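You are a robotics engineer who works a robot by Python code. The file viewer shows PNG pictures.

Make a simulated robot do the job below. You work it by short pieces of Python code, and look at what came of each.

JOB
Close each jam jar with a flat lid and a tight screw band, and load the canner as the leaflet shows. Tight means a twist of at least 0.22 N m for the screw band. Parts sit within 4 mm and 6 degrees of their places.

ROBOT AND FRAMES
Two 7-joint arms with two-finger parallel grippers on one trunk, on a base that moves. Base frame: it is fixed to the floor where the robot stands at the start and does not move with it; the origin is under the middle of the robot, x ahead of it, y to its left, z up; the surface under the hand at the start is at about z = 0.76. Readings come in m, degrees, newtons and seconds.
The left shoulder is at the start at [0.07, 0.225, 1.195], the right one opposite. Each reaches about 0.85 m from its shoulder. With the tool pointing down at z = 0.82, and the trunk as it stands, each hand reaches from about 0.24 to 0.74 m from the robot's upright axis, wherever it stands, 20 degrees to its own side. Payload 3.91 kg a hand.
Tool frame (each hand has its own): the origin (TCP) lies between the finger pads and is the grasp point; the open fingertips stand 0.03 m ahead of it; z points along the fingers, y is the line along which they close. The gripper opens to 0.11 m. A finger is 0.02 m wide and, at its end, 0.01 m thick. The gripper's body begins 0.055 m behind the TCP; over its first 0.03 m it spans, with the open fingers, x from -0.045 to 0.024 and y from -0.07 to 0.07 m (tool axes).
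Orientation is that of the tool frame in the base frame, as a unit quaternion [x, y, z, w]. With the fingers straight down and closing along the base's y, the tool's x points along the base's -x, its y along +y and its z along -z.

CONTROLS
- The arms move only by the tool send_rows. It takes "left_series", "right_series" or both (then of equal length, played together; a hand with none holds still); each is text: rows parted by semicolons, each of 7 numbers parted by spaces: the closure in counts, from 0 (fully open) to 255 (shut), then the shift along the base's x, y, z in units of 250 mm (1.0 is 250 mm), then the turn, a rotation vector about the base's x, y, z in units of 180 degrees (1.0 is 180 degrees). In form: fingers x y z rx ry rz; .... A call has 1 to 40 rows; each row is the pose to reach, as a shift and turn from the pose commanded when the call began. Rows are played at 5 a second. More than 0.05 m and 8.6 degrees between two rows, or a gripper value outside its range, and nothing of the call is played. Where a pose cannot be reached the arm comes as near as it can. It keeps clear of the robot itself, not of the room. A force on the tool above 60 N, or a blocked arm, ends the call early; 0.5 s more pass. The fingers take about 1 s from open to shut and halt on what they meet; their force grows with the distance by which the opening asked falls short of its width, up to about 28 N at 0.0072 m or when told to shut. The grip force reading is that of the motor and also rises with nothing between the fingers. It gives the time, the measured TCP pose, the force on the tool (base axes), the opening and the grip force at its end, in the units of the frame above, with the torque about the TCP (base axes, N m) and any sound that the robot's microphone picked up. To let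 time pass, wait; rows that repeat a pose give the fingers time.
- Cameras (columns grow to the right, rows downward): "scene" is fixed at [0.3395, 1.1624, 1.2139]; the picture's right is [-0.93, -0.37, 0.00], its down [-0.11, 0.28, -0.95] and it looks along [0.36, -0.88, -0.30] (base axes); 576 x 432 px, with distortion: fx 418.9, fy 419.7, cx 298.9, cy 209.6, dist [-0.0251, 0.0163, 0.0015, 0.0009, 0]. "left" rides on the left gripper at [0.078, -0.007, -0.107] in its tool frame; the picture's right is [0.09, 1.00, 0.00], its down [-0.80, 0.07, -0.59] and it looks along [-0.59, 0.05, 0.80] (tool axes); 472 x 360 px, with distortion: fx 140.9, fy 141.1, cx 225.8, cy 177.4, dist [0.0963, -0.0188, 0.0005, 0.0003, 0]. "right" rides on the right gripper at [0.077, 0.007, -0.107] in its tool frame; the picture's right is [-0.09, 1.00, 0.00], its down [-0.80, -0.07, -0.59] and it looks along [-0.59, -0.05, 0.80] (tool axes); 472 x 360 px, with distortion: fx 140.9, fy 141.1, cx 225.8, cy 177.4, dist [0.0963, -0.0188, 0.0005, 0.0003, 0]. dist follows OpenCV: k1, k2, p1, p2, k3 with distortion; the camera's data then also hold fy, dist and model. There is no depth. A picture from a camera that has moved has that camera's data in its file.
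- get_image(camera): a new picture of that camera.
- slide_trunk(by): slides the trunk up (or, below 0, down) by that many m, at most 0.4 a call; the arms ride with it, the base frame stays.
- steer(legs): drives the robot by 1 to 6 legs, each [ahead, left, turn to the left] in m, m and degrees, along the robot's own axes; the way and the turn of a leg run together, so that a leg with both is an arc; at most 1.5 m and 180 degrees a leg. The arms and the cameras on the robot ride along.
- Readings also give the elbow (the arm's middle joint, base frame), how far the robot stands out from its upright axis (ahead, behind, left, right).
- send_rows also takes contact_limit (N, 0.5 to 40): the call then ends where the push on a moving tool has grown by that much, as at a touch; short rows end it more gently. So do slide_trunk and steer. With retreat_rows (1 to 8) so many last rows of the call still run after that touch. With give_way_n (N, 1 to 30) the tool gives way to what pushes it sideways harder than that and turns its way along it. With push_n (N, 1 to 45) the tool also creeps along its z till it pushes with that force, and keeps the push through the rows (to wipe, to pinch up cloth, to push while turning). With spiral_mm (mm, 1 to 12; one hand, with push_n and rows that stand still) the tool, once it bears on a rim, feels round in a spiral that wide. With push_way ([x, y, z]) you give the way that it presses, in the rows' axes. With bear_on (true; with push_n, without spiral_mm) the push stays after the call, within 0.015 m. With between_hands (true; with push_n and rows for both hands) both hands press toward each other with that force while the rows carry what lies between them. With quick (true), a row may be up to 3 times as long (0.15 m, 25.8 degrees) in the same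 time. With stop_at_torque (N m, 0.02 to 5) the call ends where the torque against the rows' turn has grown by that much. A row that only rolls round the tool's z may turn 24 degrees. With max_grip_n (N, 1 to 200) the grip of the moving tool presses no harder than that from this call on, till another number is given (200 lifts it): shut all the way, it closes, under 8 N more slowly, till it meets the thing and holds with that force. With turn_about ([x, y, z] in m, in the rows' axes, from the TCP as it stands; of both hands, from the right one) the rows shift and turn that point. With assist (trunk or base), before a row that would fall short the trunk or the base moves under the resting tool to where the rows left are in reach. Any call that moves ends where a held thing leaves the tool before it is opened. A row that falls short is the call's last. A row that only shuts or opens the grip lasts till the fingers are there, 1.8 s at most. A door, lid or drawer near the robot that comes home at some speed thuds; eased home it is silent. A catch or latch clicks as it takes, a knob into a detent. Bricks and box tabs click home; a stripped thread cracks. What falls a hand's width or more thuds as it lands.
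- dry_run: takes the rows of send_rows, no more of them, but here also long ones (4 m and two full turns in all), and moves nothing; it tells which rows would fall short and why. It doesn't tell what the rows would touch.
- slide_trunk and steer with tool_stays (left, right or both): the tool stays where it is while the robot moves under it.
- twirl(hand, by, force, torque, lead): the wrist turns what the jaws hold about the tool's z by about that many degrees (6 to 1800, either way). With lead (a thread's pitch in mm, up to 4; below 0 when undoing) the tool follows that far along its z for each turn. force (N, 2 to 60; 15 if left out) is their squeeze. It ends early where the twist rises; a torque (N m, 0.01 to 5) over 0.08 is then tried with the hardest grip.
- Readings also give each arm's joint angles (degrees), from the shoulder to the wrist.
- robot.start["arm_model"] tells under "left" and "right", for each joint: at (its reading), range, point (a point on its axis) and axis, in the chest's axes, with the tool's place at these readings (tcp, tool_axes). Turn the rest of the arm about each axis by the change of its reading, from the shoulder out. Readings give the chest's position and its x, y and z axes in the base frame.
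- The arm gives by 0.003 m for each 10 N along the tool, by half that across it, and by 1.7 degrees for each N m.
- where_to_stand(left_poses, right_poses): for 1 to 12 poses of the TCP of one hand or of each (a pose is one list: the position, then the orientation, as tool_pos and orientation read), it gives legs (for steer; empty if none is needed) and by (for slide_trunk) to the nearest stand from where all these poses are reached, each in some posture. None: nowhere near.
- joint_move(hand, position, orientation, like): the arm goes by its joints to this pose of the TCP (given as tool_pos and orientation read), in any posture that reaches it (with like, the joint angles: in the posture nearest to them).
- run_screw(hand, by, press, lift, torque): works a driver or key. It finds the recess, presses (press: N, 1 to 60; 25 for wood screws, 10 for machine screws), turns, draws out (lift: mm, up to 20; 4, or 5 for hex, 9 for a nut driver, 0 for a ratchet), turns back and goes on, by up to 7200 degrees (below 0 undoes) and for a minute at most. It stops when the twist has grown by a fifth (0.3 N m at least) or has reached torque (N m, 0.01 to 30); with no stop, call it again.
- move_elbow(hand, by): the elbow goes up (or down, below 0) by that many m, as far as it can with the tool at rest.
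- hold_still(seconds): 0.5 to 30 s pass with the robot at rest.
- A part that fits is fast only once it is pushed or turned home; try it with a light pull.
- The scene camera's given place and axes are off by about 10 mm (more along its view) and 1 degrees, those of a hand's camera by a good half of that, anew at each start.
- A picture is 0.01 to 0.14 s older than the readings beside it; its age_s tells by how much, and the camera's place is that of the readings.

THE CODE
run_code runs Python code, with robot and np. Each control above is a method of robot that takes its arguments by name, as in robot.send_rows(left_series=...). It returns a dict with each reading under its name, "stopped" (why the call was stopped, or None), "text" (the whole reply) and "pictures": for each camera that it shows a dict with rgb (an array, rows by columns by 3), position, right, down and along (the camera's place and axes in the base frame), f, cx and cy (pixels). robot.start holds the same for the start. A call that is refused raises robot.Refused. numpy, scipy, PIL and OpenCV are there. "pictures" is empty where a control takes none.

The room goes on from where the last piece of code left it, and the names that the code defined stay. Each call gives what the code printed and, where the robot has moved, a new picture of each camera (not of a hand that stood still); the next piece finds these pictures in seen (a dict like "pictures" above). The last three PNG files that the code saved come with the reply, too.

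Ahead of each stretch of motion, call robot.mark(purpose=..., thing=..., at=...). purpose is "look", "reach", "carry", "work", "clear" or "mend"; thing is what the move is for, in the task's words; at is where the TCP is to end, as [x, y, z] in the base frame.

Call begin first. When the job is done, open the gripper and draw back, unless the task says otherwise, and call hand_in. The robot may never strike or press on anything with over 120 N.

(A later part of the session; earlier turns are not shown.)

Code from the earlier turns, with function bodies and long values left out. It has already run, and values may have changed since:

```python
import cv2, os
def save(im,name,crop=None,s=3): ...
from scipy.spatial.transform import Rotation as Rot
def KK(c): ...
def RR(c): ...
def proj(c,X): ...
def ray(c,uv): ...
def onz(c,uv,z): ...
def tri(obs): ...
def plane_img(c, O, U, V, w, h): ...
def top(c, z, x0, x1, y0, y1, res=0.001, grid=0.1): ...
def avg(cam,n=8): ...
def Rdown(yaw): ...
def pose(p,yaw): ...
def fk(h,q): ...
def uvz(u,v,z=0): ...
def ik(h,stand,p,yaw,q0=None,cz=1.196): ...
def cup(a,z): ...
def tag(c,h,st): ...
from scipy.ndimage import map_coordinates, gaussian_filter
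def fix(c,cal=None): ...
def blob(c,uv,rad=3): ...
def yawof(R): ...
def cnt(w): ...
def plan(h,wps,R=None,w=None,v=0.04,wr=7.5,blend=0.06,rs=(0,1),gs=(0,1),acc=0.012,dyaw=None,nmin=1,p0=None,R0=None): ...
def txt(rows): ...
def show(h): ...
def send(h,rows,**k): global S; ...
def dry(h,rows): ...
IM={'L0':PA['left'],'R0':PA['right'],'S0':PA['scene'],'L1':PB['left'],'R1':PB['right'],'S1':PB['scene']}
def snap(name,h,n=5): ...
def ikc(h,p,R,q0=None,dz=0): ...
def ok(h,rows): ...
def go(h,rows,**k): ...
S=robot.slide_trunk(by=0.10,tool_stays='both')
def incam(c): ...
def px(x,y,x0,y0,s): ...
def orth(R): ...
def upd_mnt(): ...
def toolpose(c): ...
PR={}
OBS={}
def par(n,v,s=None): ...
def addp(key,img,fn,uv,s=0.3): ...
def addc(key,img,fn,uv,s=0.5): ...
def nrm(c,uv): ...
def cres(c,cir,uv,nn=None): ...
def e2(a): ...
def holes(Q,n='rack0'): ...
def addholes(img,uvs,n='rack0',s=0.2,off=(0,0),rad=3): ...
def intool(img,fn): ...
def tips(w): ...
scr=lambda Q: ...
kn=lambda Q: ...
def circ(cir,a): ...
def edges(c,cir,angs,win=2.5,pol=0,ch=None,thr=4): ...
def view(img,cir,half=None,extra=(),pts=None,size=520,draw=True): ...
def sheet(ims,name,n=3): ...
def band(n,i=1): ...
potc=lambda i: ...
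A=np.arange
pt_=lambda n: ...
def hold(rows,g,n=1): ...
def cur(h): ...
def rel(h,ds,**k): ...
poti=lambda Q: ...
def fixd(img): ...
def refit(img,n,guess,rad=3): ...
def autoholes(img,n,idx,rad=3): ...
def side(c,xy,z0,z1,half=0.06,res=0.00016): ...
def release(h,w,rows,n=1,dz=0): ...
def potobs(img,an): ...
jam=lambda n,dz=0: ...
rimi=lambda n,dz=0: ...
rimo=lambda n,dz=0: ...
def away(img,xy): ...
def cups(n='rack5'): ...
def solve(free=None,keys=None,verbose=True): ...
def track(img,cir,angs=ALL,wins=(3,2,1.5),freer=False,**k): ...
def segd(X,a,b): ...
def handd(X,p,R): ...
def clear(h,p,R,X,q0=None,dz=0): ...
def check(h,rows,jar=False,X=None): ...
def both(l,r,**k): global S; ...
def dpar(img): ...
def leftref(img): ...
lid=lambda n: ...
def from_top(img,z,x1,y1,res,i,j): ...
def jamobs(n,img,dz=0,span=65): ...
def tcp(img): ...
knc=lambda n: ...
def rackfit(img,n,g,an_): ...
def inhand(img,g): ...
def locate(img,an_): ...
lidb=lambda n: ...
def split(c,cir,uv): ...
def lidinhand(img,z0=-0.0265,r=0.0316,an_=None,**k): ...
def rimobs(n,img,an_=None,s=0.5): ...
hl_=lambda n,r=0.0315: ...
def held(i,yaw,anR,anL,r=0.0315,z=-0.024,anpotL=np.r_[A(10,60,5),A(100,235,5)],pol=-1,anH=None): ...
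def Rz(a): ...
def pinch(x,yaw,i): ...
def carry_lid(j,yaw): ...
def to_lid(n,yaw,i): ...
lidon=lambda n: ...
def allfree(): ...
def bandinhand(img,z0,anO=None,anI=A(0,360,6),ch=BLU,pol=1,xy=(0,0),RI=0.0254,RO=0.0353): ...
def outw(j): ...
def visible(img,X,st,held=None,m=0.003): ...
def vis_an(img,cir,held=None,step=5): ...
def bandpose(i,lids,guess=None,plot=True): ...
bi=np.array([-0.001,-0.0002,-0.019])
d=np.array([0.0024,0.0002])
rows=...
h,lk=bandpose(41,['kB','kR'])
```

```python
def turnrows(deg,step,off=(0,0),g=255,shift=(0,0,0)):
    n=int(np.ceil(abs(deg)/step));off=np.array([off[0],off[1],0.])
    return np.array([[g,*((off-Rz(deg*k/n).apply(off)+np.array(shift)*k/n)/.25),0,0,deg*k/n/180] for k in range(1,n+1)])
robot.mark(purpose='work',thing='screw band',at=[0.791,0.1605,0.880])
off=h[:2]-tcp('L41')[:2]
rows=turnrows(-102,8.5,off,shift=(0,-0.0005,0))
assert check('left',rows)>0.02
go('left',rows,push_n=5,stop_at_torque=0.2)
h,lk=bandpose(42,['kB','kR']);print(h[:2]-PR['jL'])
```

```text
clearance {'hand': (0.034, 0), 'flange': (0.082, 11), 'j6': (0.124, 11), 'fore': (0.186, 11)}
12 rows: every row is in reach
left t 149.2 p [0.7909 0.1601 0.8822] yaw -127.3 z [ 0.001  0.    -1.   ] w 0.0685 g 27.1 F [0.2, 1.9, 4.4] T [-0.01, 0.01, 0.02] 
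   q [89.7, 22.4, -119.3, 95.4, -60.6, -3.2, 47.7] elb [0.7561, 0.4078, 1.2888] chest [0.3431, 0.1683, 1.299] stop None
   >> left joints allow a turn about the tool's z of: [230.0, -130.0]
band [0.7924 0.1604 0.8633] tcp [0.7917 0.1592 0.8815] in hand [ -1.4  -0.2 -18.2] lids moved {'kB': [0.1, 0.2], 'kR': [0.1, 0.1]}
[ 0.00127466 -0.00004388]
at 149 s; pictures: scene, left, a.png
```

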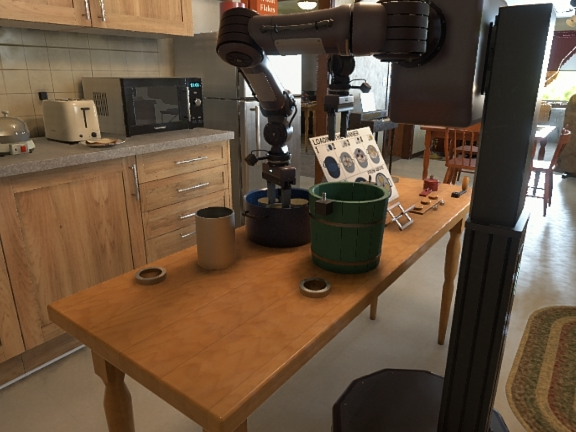

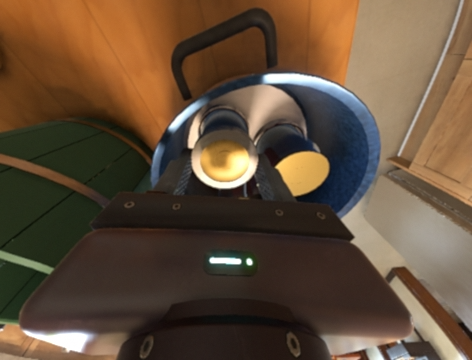

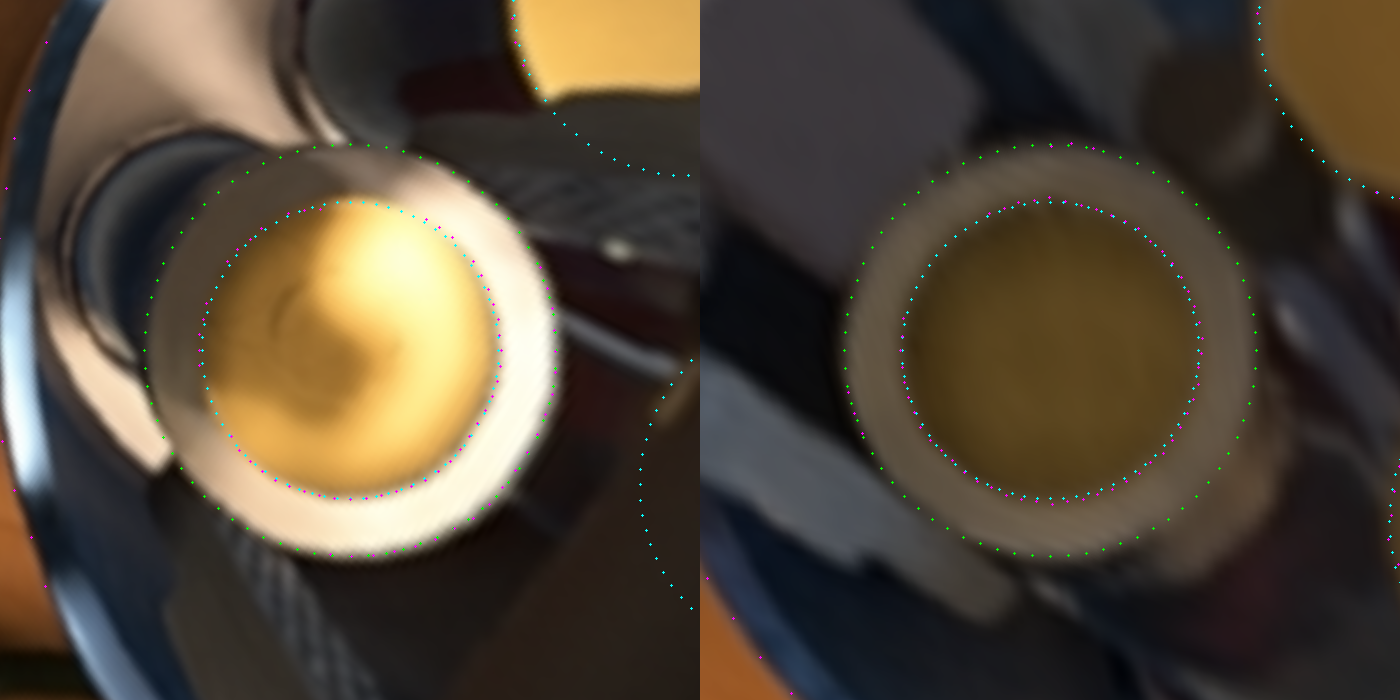

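```python
def regrip(deg,shift,close=True):
    g=cnt(0.079);s=np.array(shift)/.25;n=int(np.ceil((abs(deg)-16)/22));sg=np.sign(deg)
    an_=[8*sg]+list(8*sg+(deg-16*sg)*np.arange(1,n+1)/n)+[deg]
    rows=np.array([[g,0,0,0,0,0,0]]+[[g,*s,0,0,a/180] for a in an_])
    go('left',hold(rows,255) if close else rows)
regrip(102,[0.0011,0.001,0.0008])
bi=np.array([0,0,-0.018])
h,lk=bandpose(43,['kB','kR']);print(h[:2]-PR['jL'])
```

```text
8 rows: every row is in reach
left t 152.9 p [0.7918 0.1606 0.8806] yaw -25.1 z [-0.001  0.003 -1.   ] w 0.0692 g 28.7 F [-0.9, -1.5, 1.1] T [-0.07, 0.04, -0.03] 
   q [77.7, 26.7, -102.9, 92.8, -72.2, -11.9, 143.0] elb [0.7459, 0.4291, 1.237] chest [0.3436, 0.168, 1.2985] stop None
   >> left joints allow a turn about the tool's z of: [330.0, -30.0]
band [0.7917 0.1604 0.8637] tcp [0.7918 0.1605 0.8811] in hand [ -0.1  -0.1 -17.4] lids moved {'kB': [0.3, 0.1], 'kR': [-0.5, -0.7]}
[ 0.00057565 -0.00003961]
at 153 s; pictures: scene, left, a.png
```

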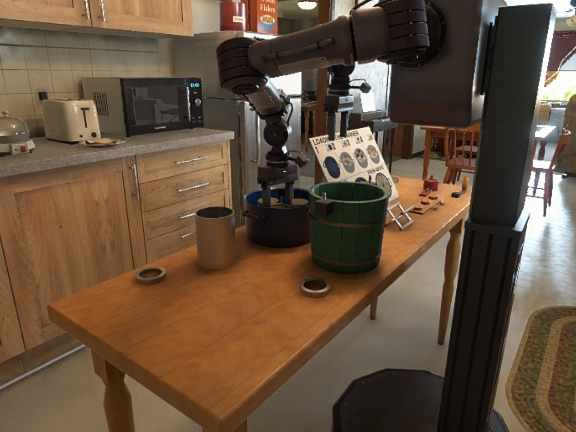

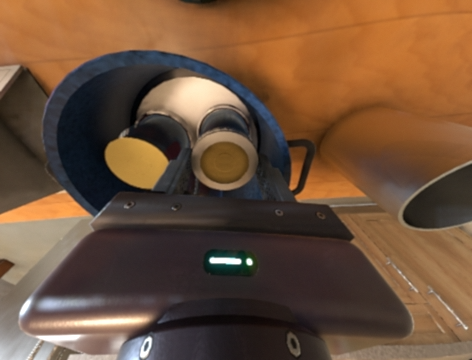

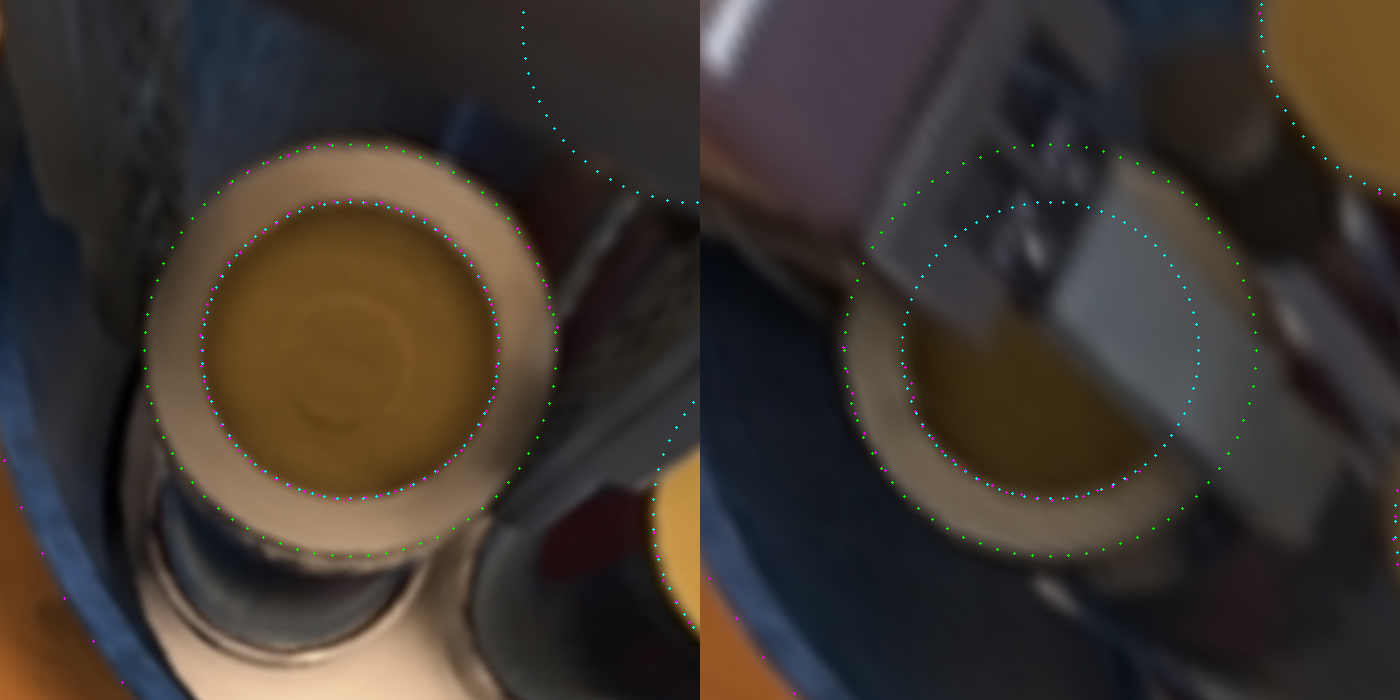

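```python
go('left',turnrows(-102,8.5,shift=(-0.0008,0.0003,0)),push_n=6,stop_at_torque=0.2)
h,lk=bandpose(44,['kB','kR']);print(h[:2]-PR['jL'])
```

```text
12 rows: every row is in reach
left t 155.7 p [0.7916 0.1607 0.88  ] yaw -127.0 z [ 0.002 -0.001 -1.   ] w 0.0692 g 28.5 F [-1.7, 1.2, 6.0] T [0.02, 0.04, 0.01] 
   q [86.6, 24.0, -115.3, 94.6, -63.5, -5.5, 45.7] elb [0.7534, 0.4157, 1.2756] chest [0.3428, 0.1683, 1.2986] stop None
   >> left joints allow a turn about the tool's z of: [230.0, -130.0]
band [0.7921 0.1606 0.8621] tcp [0.7924 0.161  0.8793] in hand [  0.5  -0.1 -17.1] lids moved {'kB': [0.1, -0.1], 'kR': [-0.2, -0.4]}
[0.00095951 0.00015888]
at 156 s; pictures: scene, left, a.png
```

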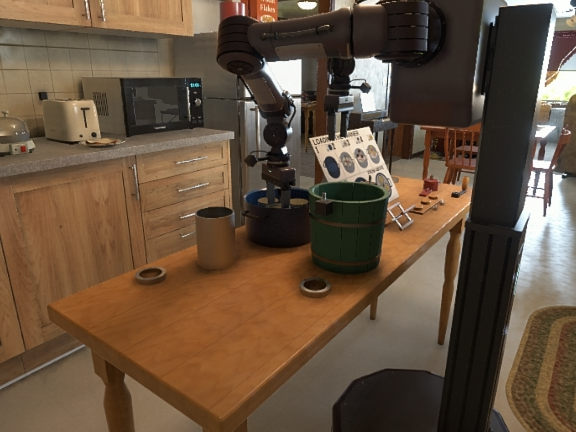

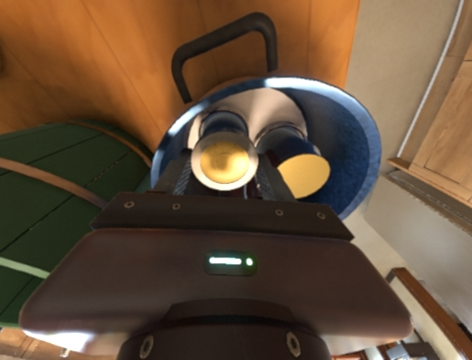

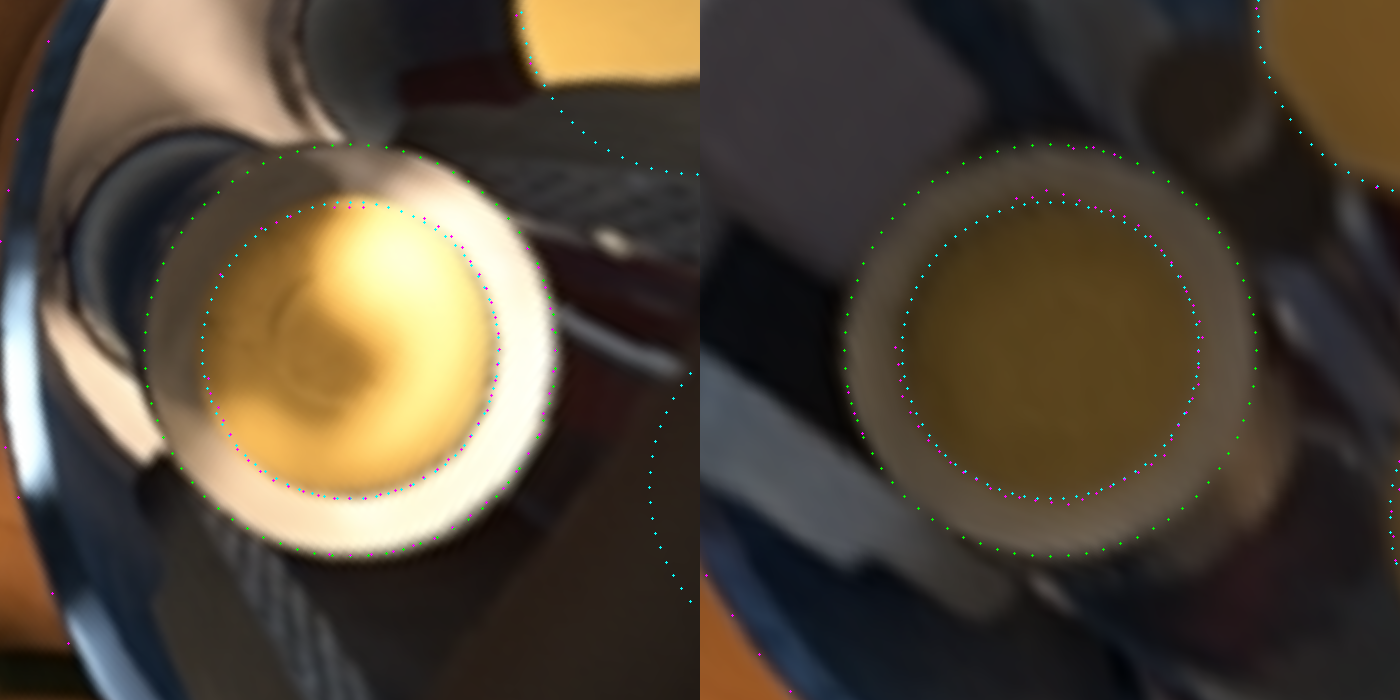

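```python
regrip(102,[0.0004,-0.0002,0.002])
go('left',turnrows(-102,6,shift=(-0.0008,0.0003,0)),push_n=12,stop_at_torque=0.2)
h,lk=bandpose(45,['kB','kR']);print(h[:2]-PR['jL'])
```

```text
8 rows: every row is in reach
left t 160.3 p [0.7912 0.1603 0.88  ] yaw -25.2 z [-0.002  0.005 -1.   ] w 0.0684 g 28.3 F [0.3, 0.3, 2.2] T [-0.04, -0.05, -0.02] 
   q [74.5, 27.1, -98.7, 92.2, -74.9, -14.4, 141.7] elb [0.7402, 0.4315, 1.2236] chest [0.3436, 0.1683, 1.2985] stop None
   >> left joints allow a turn about the tool's z of: [330.0, -30.0]
17 rows: every row is in reach
left t 164.1 p [0.7905 0.1607 0.8792] yaw -126.9 z [ 0.002 -0.003 -1.   ] w 0.0684 g 28.3 F [1.4, 0.4, 11.4] T [0.04, 0.05, 0.08] 
   q [83.2, 25.2, -110.9, 94.0, -66.4, -8.1, 44.0] elb [0.75, 0.4184, 1.2602] chest [0.3428, 0.1679, 1.2985] stop None
   >> left joints allow a turn about the tool's z of: [230.0, -140.0]
band [0.7911 0.1589 0.8611] tcp [0.7919 0.1599 0.8787] in hand [  1.3  -0.  -17.6] lids moved {'kB': [0.0, -0.0], 'kR': [-0.2, -0.5]}
[-0.00004931 -0.0016276 ]
at 164 s; pictures: scene, a.png
```

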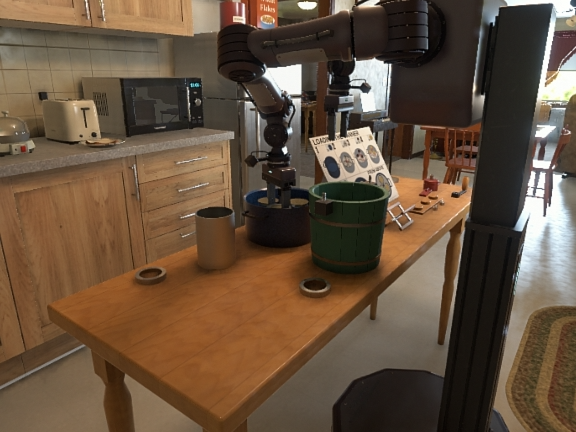

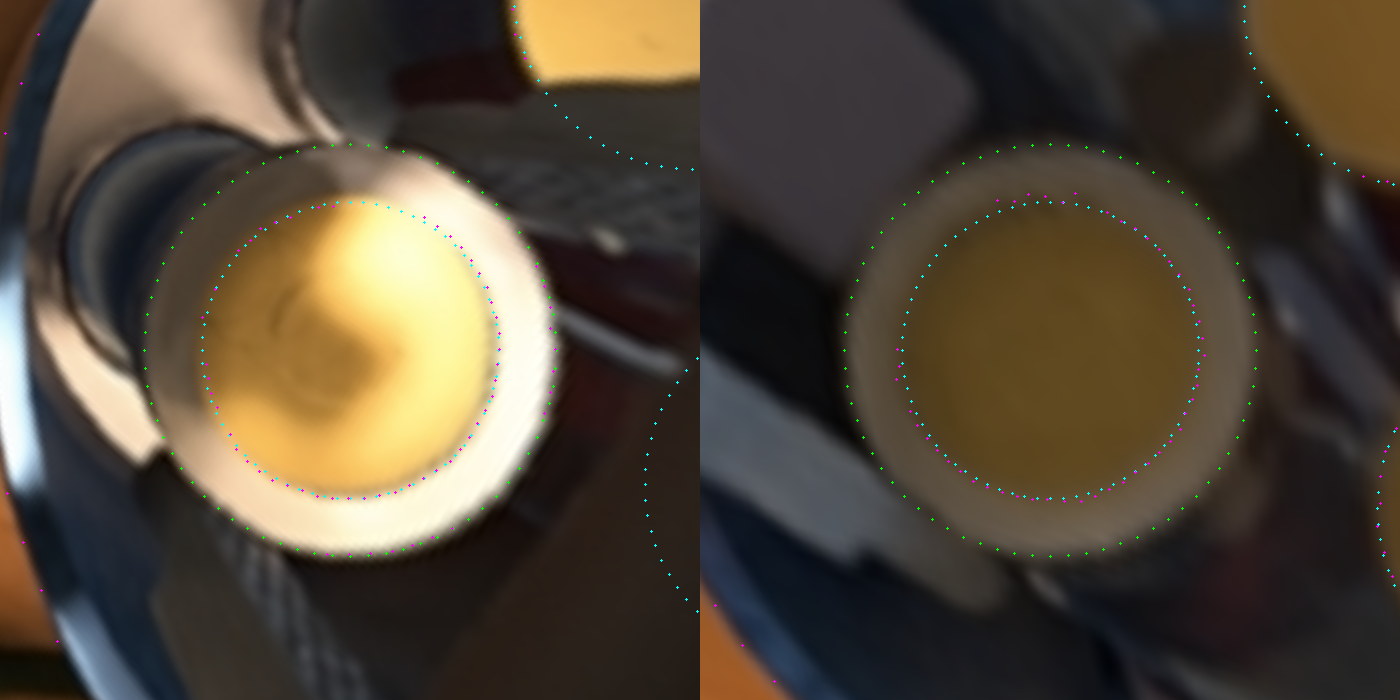

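```python
regrip(95,[-0.0003,-0.0008,0.004])
h,lk=bandpose(46,['kB','kR'],plot=False);off=h[:2]-tcp('L46')[:2]
go('left',turnrows(-95,3,off,shift=(-0.0008,0.0008,0)),push_n=20,stop_at_torque=0.32)
h,lk=bandpose(47,['kB','kR']);print(h[:2]-PR['jL'])
```

```text
8 rows: every row is in reach
left t 167.8 p [0.791  0.1598 0.8789] yaw -32.0 z [ 0.     0.003 -1.   ] w 0.0689 g 28.2 F [1.1, -0.6, 0.1] T [0.07, -0.03, -0.02] 
   q [75.1, 27.0, -99.9, 92.3, -73.9, -14.2, 135.2] elb [0.7439, 0.4329, 1.2259] chest [0.3448, 0.1684, 1.2994] stop None
   >> left joints allow a turn about the tool's z of: [330.0, -40.0]
band [0.7911 0.1596 0.8617] tcp [0.7907 0.1601 0.8784] in hand [  0.6  -0.2 -16.7] lids moved {'kB': [0.2, 0.0], 'kR': [-0.4, -0.6]}
32 rows: every row is in reach
left t 174.6 p [0.7909 0.1601 0.8728] yaw -127.1 z [ 0.005 -0.006 -1.   ] w 0.0683 g 26.3 F [0.6, 1.1, 19.2] T [0.13, 0.11, 0.05] 
   q [83.2, 24.6, -112.3, 93.2, -64.7, -7.8, 43.7] elb [0.7509, 0.4163, 1.259] chest [0.3424, 0.1679, 1.2992] stop None
   >> left joints allow a turn about the tool's z of: [230.0, -140.0]
band [0.7923 0.1595 0.8566] tcp [0.7916 0.1595 0.8727] in hand [ -0.4   0.5 -16.1] lids moved {'kB': [0.0, -0.7], 'kR': [-0.4, -1.2]}
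[ 0.00115716 -0.00100141]
at 175 s; pictures: scene, left, a.png
```

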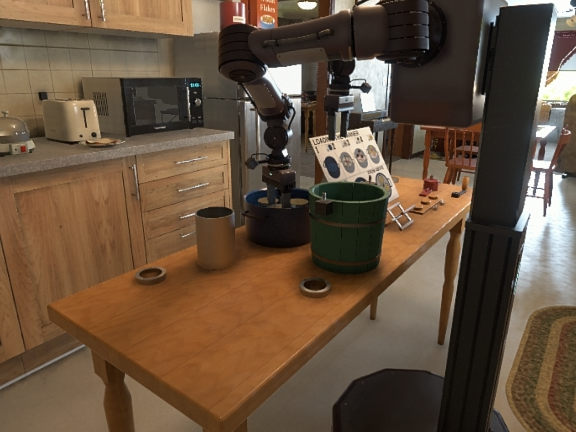

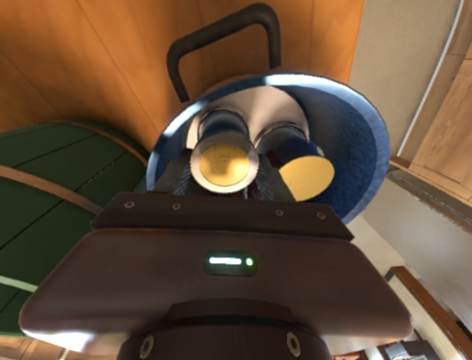

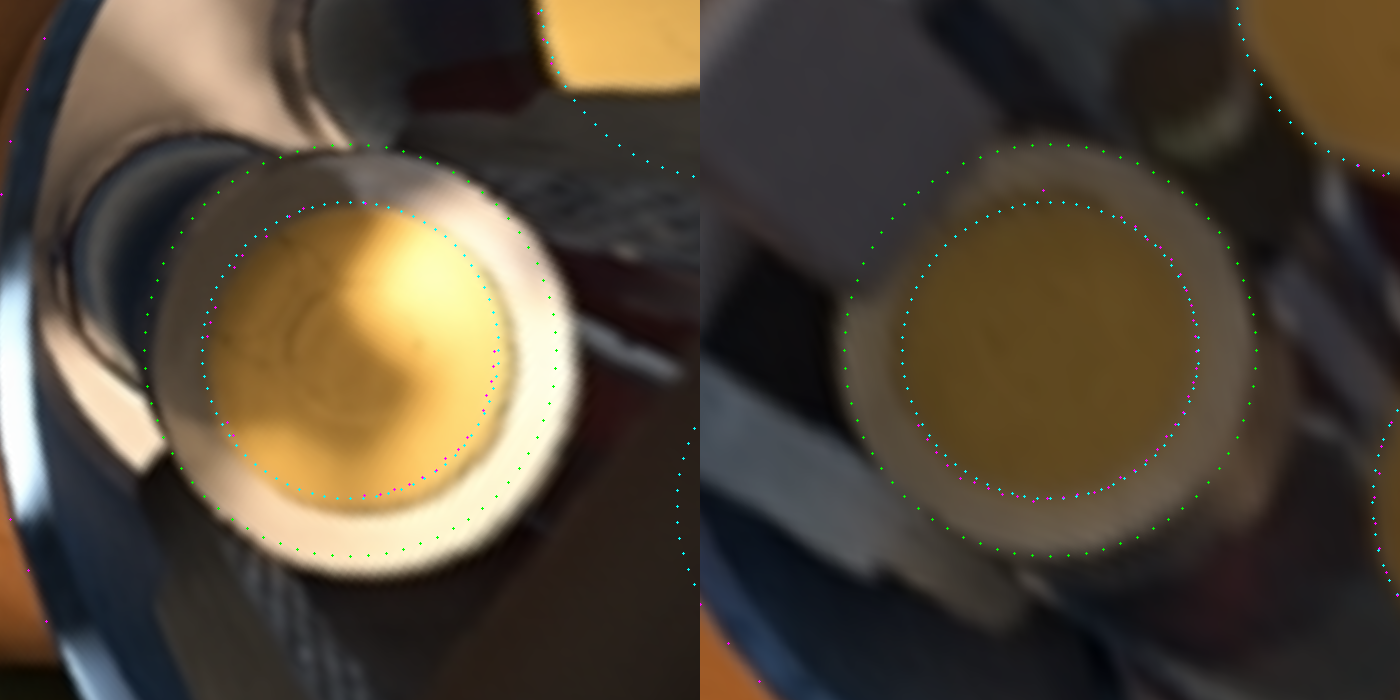

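```python
print(S['text'])
h,lk=bandpose(47,['kB','kR'],guess=[0.792,0.1595,0.860]);print(h[:2]-PR['jL'])
def tex(img,p,half=0.04,size=450,gain=8):
    im=view(fixd(img),[*p,0.03],half,size=size,draw=False).astype(float);g=np.log(im[...,:2].mean(2)+5);g=g-gaussian_filter(g,14)
    o=np.clip(128+g*gain*255,0,255).astype(np.uint8);o=np.dstack([o]*3).copy();cv2.putText(o,img,(4,16),0,0.6,(255,0,0),1);return o
sheet([tex('L%d'%i,[*PR['h%d'%i][:2],0.8585]) for i in(42,44,45,47)]+[tex('R%d'%i,[*PR['h%d'%i][:2],0.8585],gain=14) for i in(42,44,45,47)],'b.png',4)
sheet([np.clip(side(fixd('R%d'%i),PR['jL'],0.74,0.90,res=0.00027).astype(float)*2.5,0,255).astype(np.uint8) for i in(42,44,45,47)],'c.png',4)
```

```text
time: 174.6
left_tool_pos: [0.791, 0.1593, 0.8732]
left_orientation: [0.895, 0.446, 0.001, 0.004]
left_wrist_force: [0.6, 1.1, 19.2]
left_ft_torque: [0.13, 0.11, 0.05]
left_width: 0.0683
left_gripper_force: 26.3
left_joint angles: [83.2, 24.6, -112.3, 93.2, -64.7, -7.8, 43.7]
left_elbow: [0.7509, 0.4163, 1.259]
right_tool_pos: [0.6884, -0.0712, 1.0608]
right_orientation: [0.086, 0.996, 0.0, 0.004]
right_wrist_force: [0.5, -0.5, 0.6]
right_ft_torque: [0.02, -0.01, -0.01]
right_width: 0.0716
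right_gripper_force: 0.1
right_joint angles: [117.1, 42.5, -115.4, 123.4, -73.8, 12.3, 165.6]
right_elbow: [0.5214, -0.297, 1.4006]
left joints allow a turn about the tool's z of: [230.0, -140.0]
trunk travel left (down, up): [-0.795, 0.145]
robot x, y, heading: [0.3347, 0.1684, -12.8]
stands out: [0.506, 0.265, 0.407, 0.49]
chest position: [0.3424, 0.1679, 1.2992]
chest axes: [[0.9757, -0.2192, -0.0025], [0.2192, 0.9757, 0.0007], [0.0023, -0.0012, 1.0]]
band [0.7914 0.1585 0.8598] tcp [0.7917 0.1594 0.8724] in hand [  0.9   0.3 -12.6] lids moved {'kB': [0.1, -0.4], 'kR': [0.0, -0.7]}
[ 0.00032475 -0.00200961]
at 175 s; pictures: a.png, b.png, c.png
```

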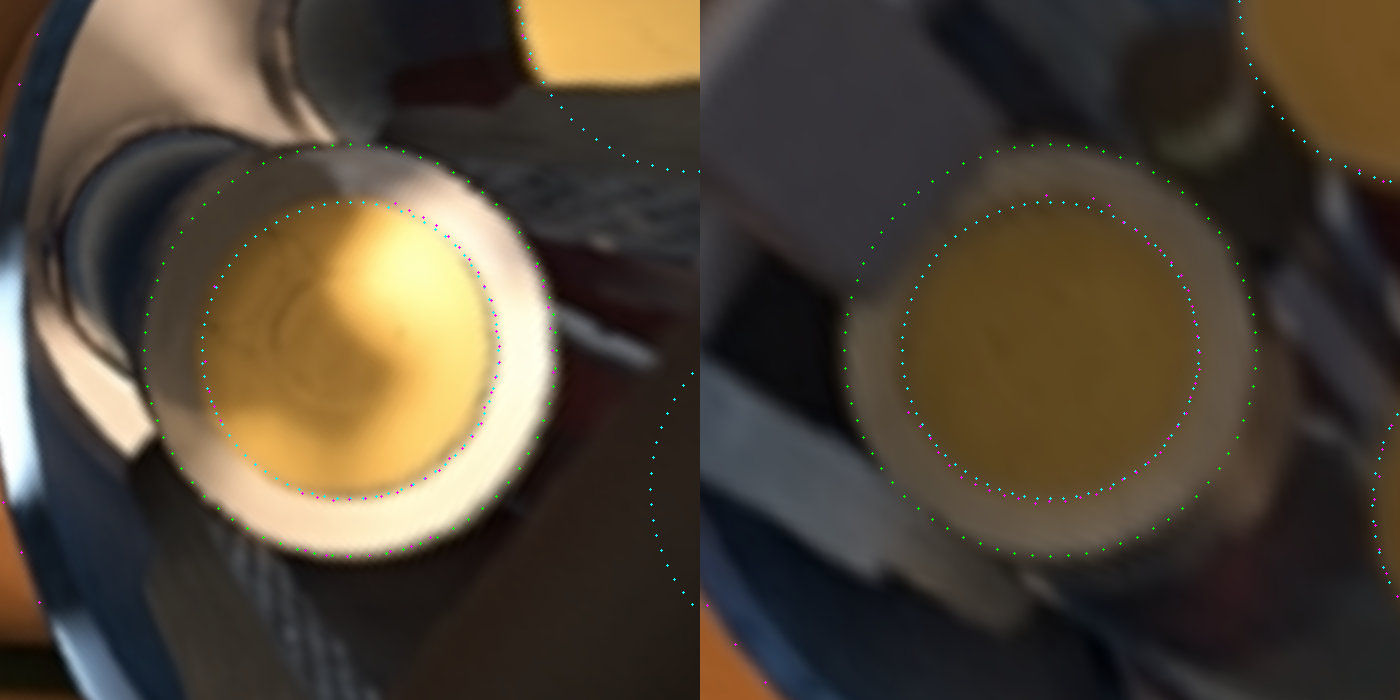

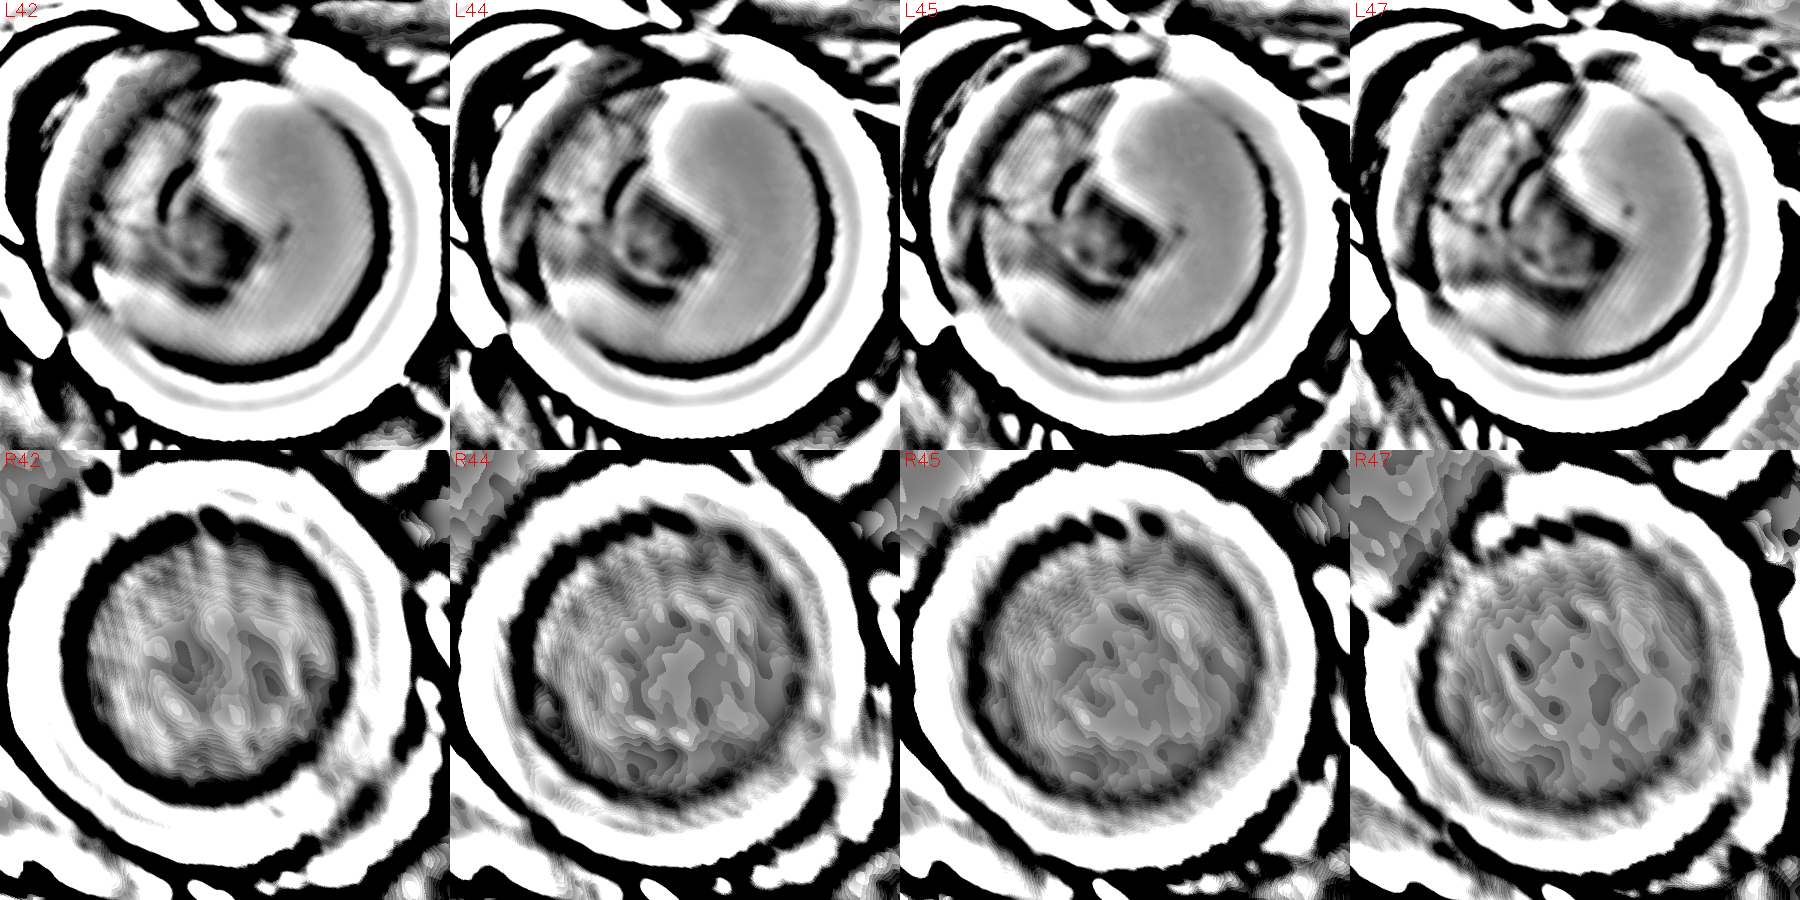

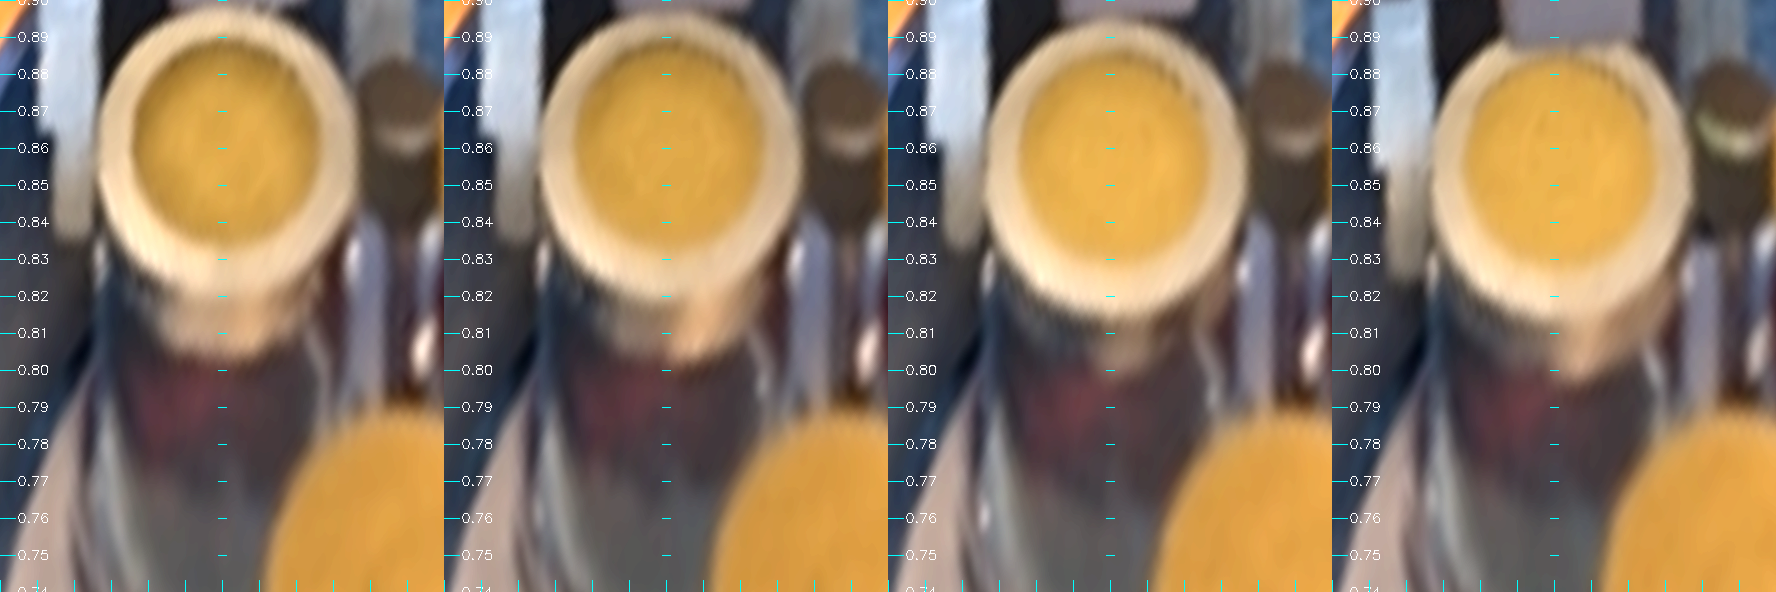

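```python
def regrip(deg,shift,close=True):
    f=max(0,S['left_wrist_force'][2])*0.00034
    g=cnt(0.079);s=(np.array(shift)+[0,0,f])/.25;n=int(np.ceil((abs(deg)-16)/22));sg=np.sign(deg)
    an_=[8*sg]+list(8*sg+(deg-16*sg)*np.arange(1,n+1)/n)+[deg]
    rows=np.array(([[255,0,0,0.8*f/.25,0,0,0]] if f>0.003 else [])+[[g,0,0,0.8*f/.25,0,0,0]]+[[g,*s,0,0,a/180] for a in an_])
    go('left',hold(rows,255) if close else rows)
regrip(100,[0.0,-0.0003,0.006])
h,lk=bandpose(48,['kB','kR'],guess=[0.7912,0.159,0.860],plot=False);off=h[:2]-tcp('L48')[:2]
go('left',turnrows(-100,4,off,shift=(*((PR['jL']-h[:2])+[-0.0008,0.0008]),0)),push_n=14,stop_at_torque=0.3)
h,lk=bandpose(49,['kB','kR'],guess=[0.7912,0.1598,0.8593]);print(h[:2]-PR['jL'])
def jarsides(ids,j): sheet([np.clip(side(fixd('R%d'%i),PR[j],0.74,0.90,res=0.00027).astype(float)*2.5,0,255).astype(np.uint8) for i in ids],'c.png',4)
jarsides((47,48,49),'jL')
```

```text
9 rows: every row is in reach
left t 178.0 p [0.7906 0.1609 0.8762] yaw -27.2 z [-0.002  0.004 -1.   ] w 0.0694 g 28.1 F [-0.8, -0.6, 2.4] T [-0.04, -0.03, -0.01] 
   q [75.1, 26.9, -100.3, 92.0, -73.5, -14.0, 139.9] elb [0.7444, 0.4281, 1.2239] chest [0.3445, 0.1681, 1.299] stop None
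   >> left joints allow a turn about the tool's z of: [330.0, -30.0]
band [0.7917 0.1595 0.8608] tcp [0.7905 0.1603 0.8765] in hand [  1.4  -0.2 -15.7] lids moved {'kB': [0.6, -0.1], 'kR': [-0.3, -0.9]}
25 rows: every row is in reach
left t 184.2 p [0.7927 0.1609 0.874 ] yaw -126.8 z [ 0.004 -0.004 -1.   ] w 0.0694 g 27.9 F [0.4, -0.6, 14.7] T [-0.05, 0.04, 0.15] 
   q [83.9, 24.8, -112.8, 93.6, -64.6, -7.5, 44.1] elb [0.7513, 0.4208, 1.2625] chest [0.3426, 0.1675, 1.2996] stop None
   >> left joints allow a turn about the tool's z of: [230.0, -140.0]
band [0.7913 0.1595 0.8593] tcp [0.7931 0.1612 0.874 ] in hand [  2.4  -0.4 -14.6] lids moved {'kB': [0.2, -0.4], 'kR': [-0.2, -0.7]}
[ 0.00021646 -0.0009405 ]
at 184 s; pictures: scene, a.png, c.png
```

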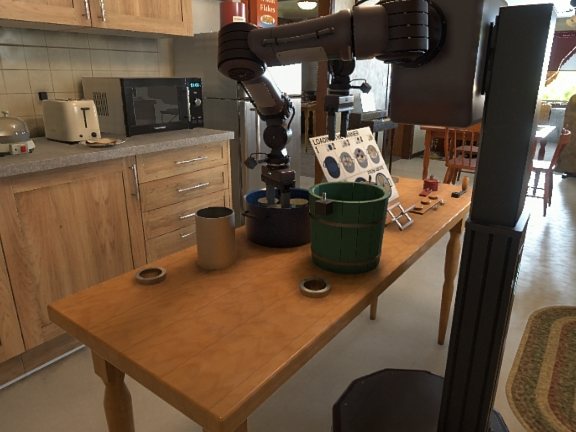

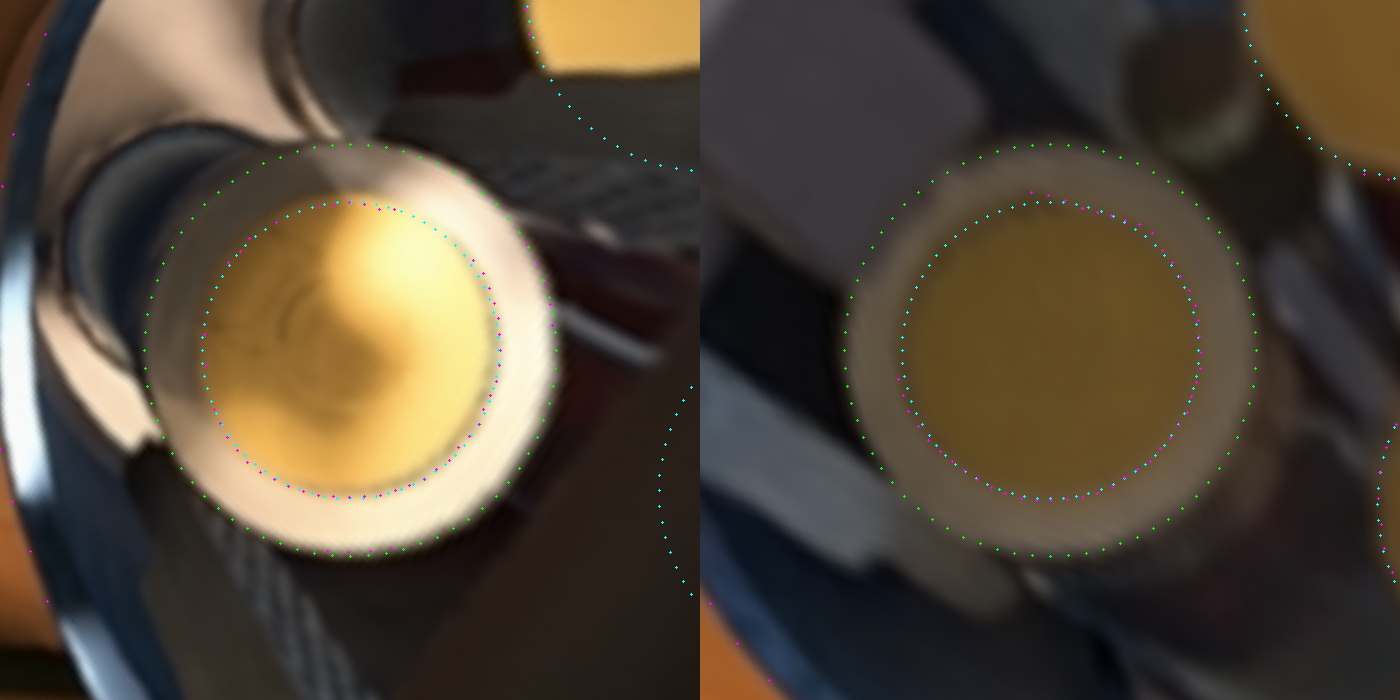

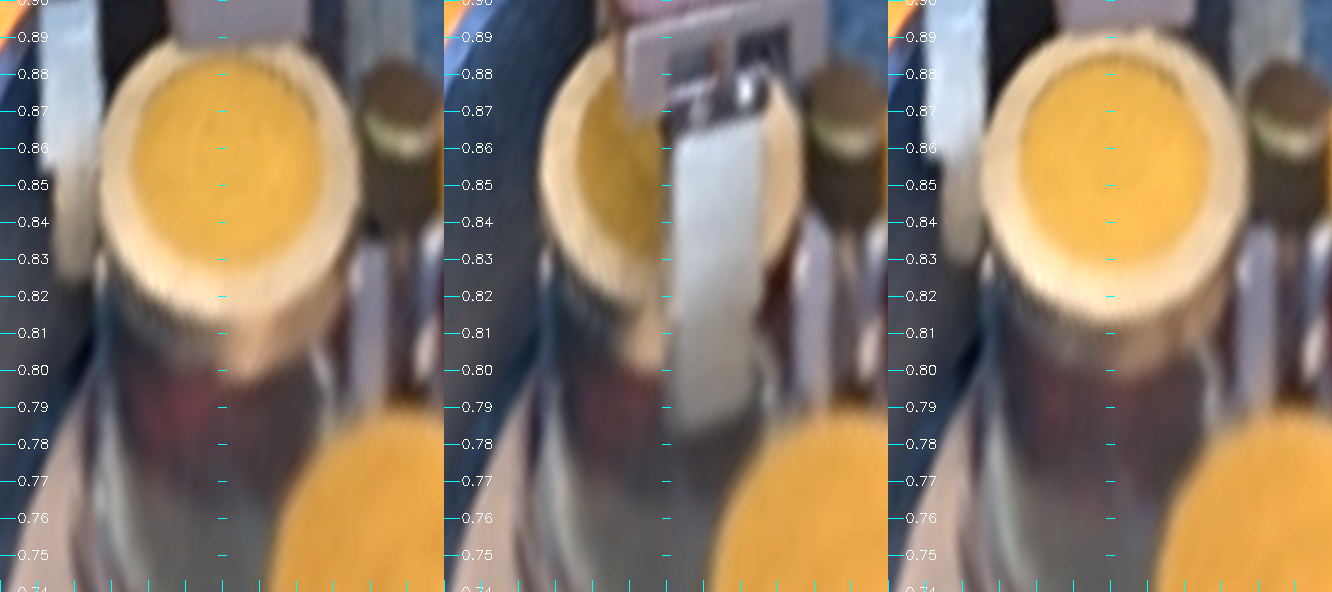

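```python
def ontop(deg,dxy,ztop,img):
    f=max(0,S['left_wrist_force'][2])*0.00037;dz=ztop+0.0305+0.006-tcp(img)[2]+f
    g=cnt(0.079);g2=cnt(0.052);n=max(6,int(np.ceil(abs(deg)/8.4)))
    rows=[[255,0,0,0.8*f/.25,0,0,0],[g,0,0,0.8*f/.25,0,0,0]]
    for k in range(1,n+1):
        u=min(1,k/3);rows.append([g if k<5 else g2,*(np.array(dxy)*u/.25),(0.8*f+(dz-0.8*f)*u)/.25,0,0,deg*k/n/180])
    go('left',np.array(rows))
ontop(70,h[:2]-tcp('L49')[:2]+[0.0004,0],0.860,'L49')
h,lk=bandpose(50,['kB','kR'],guess=[0.7913,0.1596,0.860]);print(h[:2]-tcp('L50')[:2])
```

```text
11 rows: every row is in reach
left t 187.1 p [0.7898 0.161  0.896 ] yaw -57.1 z [-0.003  0.003 -1.   ] w 0.0523 g 0.0 F [-0.6, 0.8, 0.4] T [-0.01, -0.03, -0.02] 
   q [78.2, 27.5, -100.7, 94.8, -74.7, -11.9, 112.2] elb [0.7484, 0.4342, 1.238] chest [0.3446, 0.1686, 1.2981] stop None
   >> left joints allow a turn about the tool's z of: [300.0, -60.0]
band [0.7908 0.1604 0.86  ] tcp [0.7901 0.1609 0.8966] in hand [  0.7   0.3 -36.6] lids moved {'kB': [0.5, -0.2], 'kR': [-0.3, -0.4]}
[ 0.00066846 -0.00044688]
at 187 s; pictures: scene, left, a.png
```

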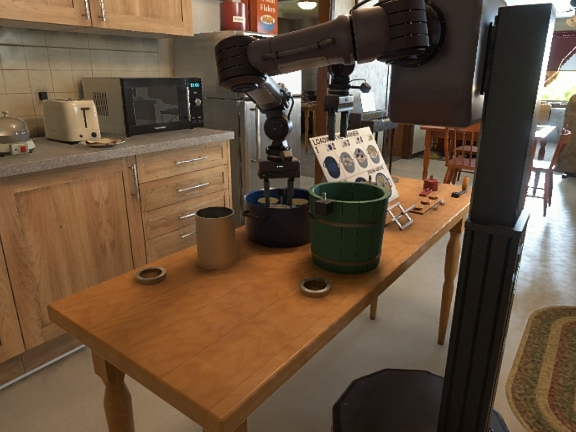

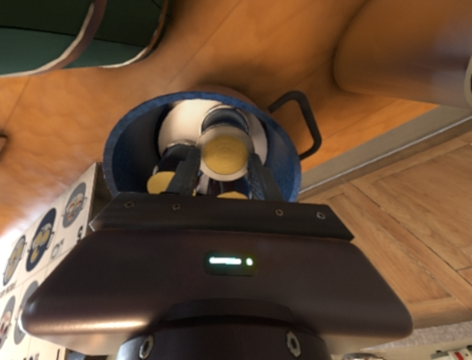

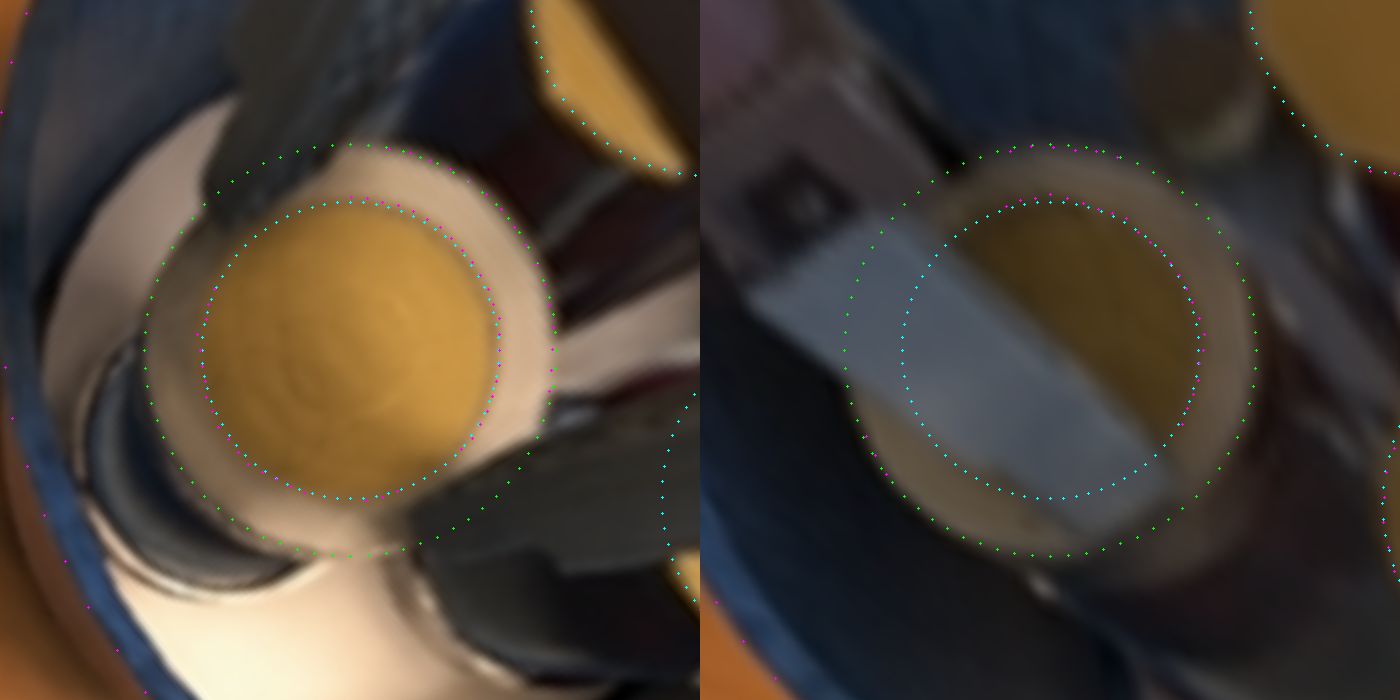

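```python
G52=cnt(0.052)
send('left',rel('left',[[0.0007,-0.0004,-0.003],[0.0007,-0.0004,-0.012]],v=0.003,acc=0.003,blend=0.001),contact_limit=8)
def pressturn(deg,step,stop,push=38,still=2):
    rows=np.vstack([np.array([[G52,0,0,0,0,0,0]]*still).reshape(-1,7),turnrows(deg,step,g=G52)])
    send('left',rows,push_n=push,stop_at_torque=stop)
pressturn(-12,1.5,0.3,still=3)
snap('L51','left',8);snap('R51','right',8);jarsides((49,50,51),'jL')
```

```text
left t 188.7 p [0.7917 0.1606 0.8898] yaw -57.4 z [-0.001  0.002 -1.   ] w 0.0521 g 0.0 F [-0.9, 0.0, 1.8] T [-0.07, -0.02, -0.01] 
   q [77.5, 27.2, -101.0, 93.6, -74.0, -12.2, 111.1] elb [0.7446, 0.4332, 1.2352] chest [0.3442, 0.1686, 1.298] stop stopped in row 5 (left hand): the force on the tool changed by as much as was asked; the commanded pose now lies on the row's line, as far along as the tool got
   >> left joints allow a turn about the tool's z of: [300.0, -60.0]
   >> stopped in row 5 (left hand): the force on the tool changed by as much as was asked; the commanded pose now lies on the row's line, as far along as the tool got
left t 191.3 p [0.7956 0.1586 0.8895] yaw -61.9 z [ 0.001 -0.002 -1.   ] w 0.0522 g 0.0 F [0.6, 1.0, 3.5] T [-0.02, 0.05, 0.0] 
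   q [77.7, 27.1, -101.0, 93.3, -73.7, -12.1, 106.3] elb [0.743, 0.4338, 1.2387] chest [0.3456, 0.1674, 1.2989] stop stopped in row 7 (left hand): the torque grew by the amount asked; the commanded pose is now the measured one
   >> left joints allow a turn about the tool's z of: [300.0, -70.0]
   >> stopped in row 7 (left hand): the torque grew by the amount asked; the commanded pose is now the measured one
at 191 s; pictures: scene, left, c.png
```

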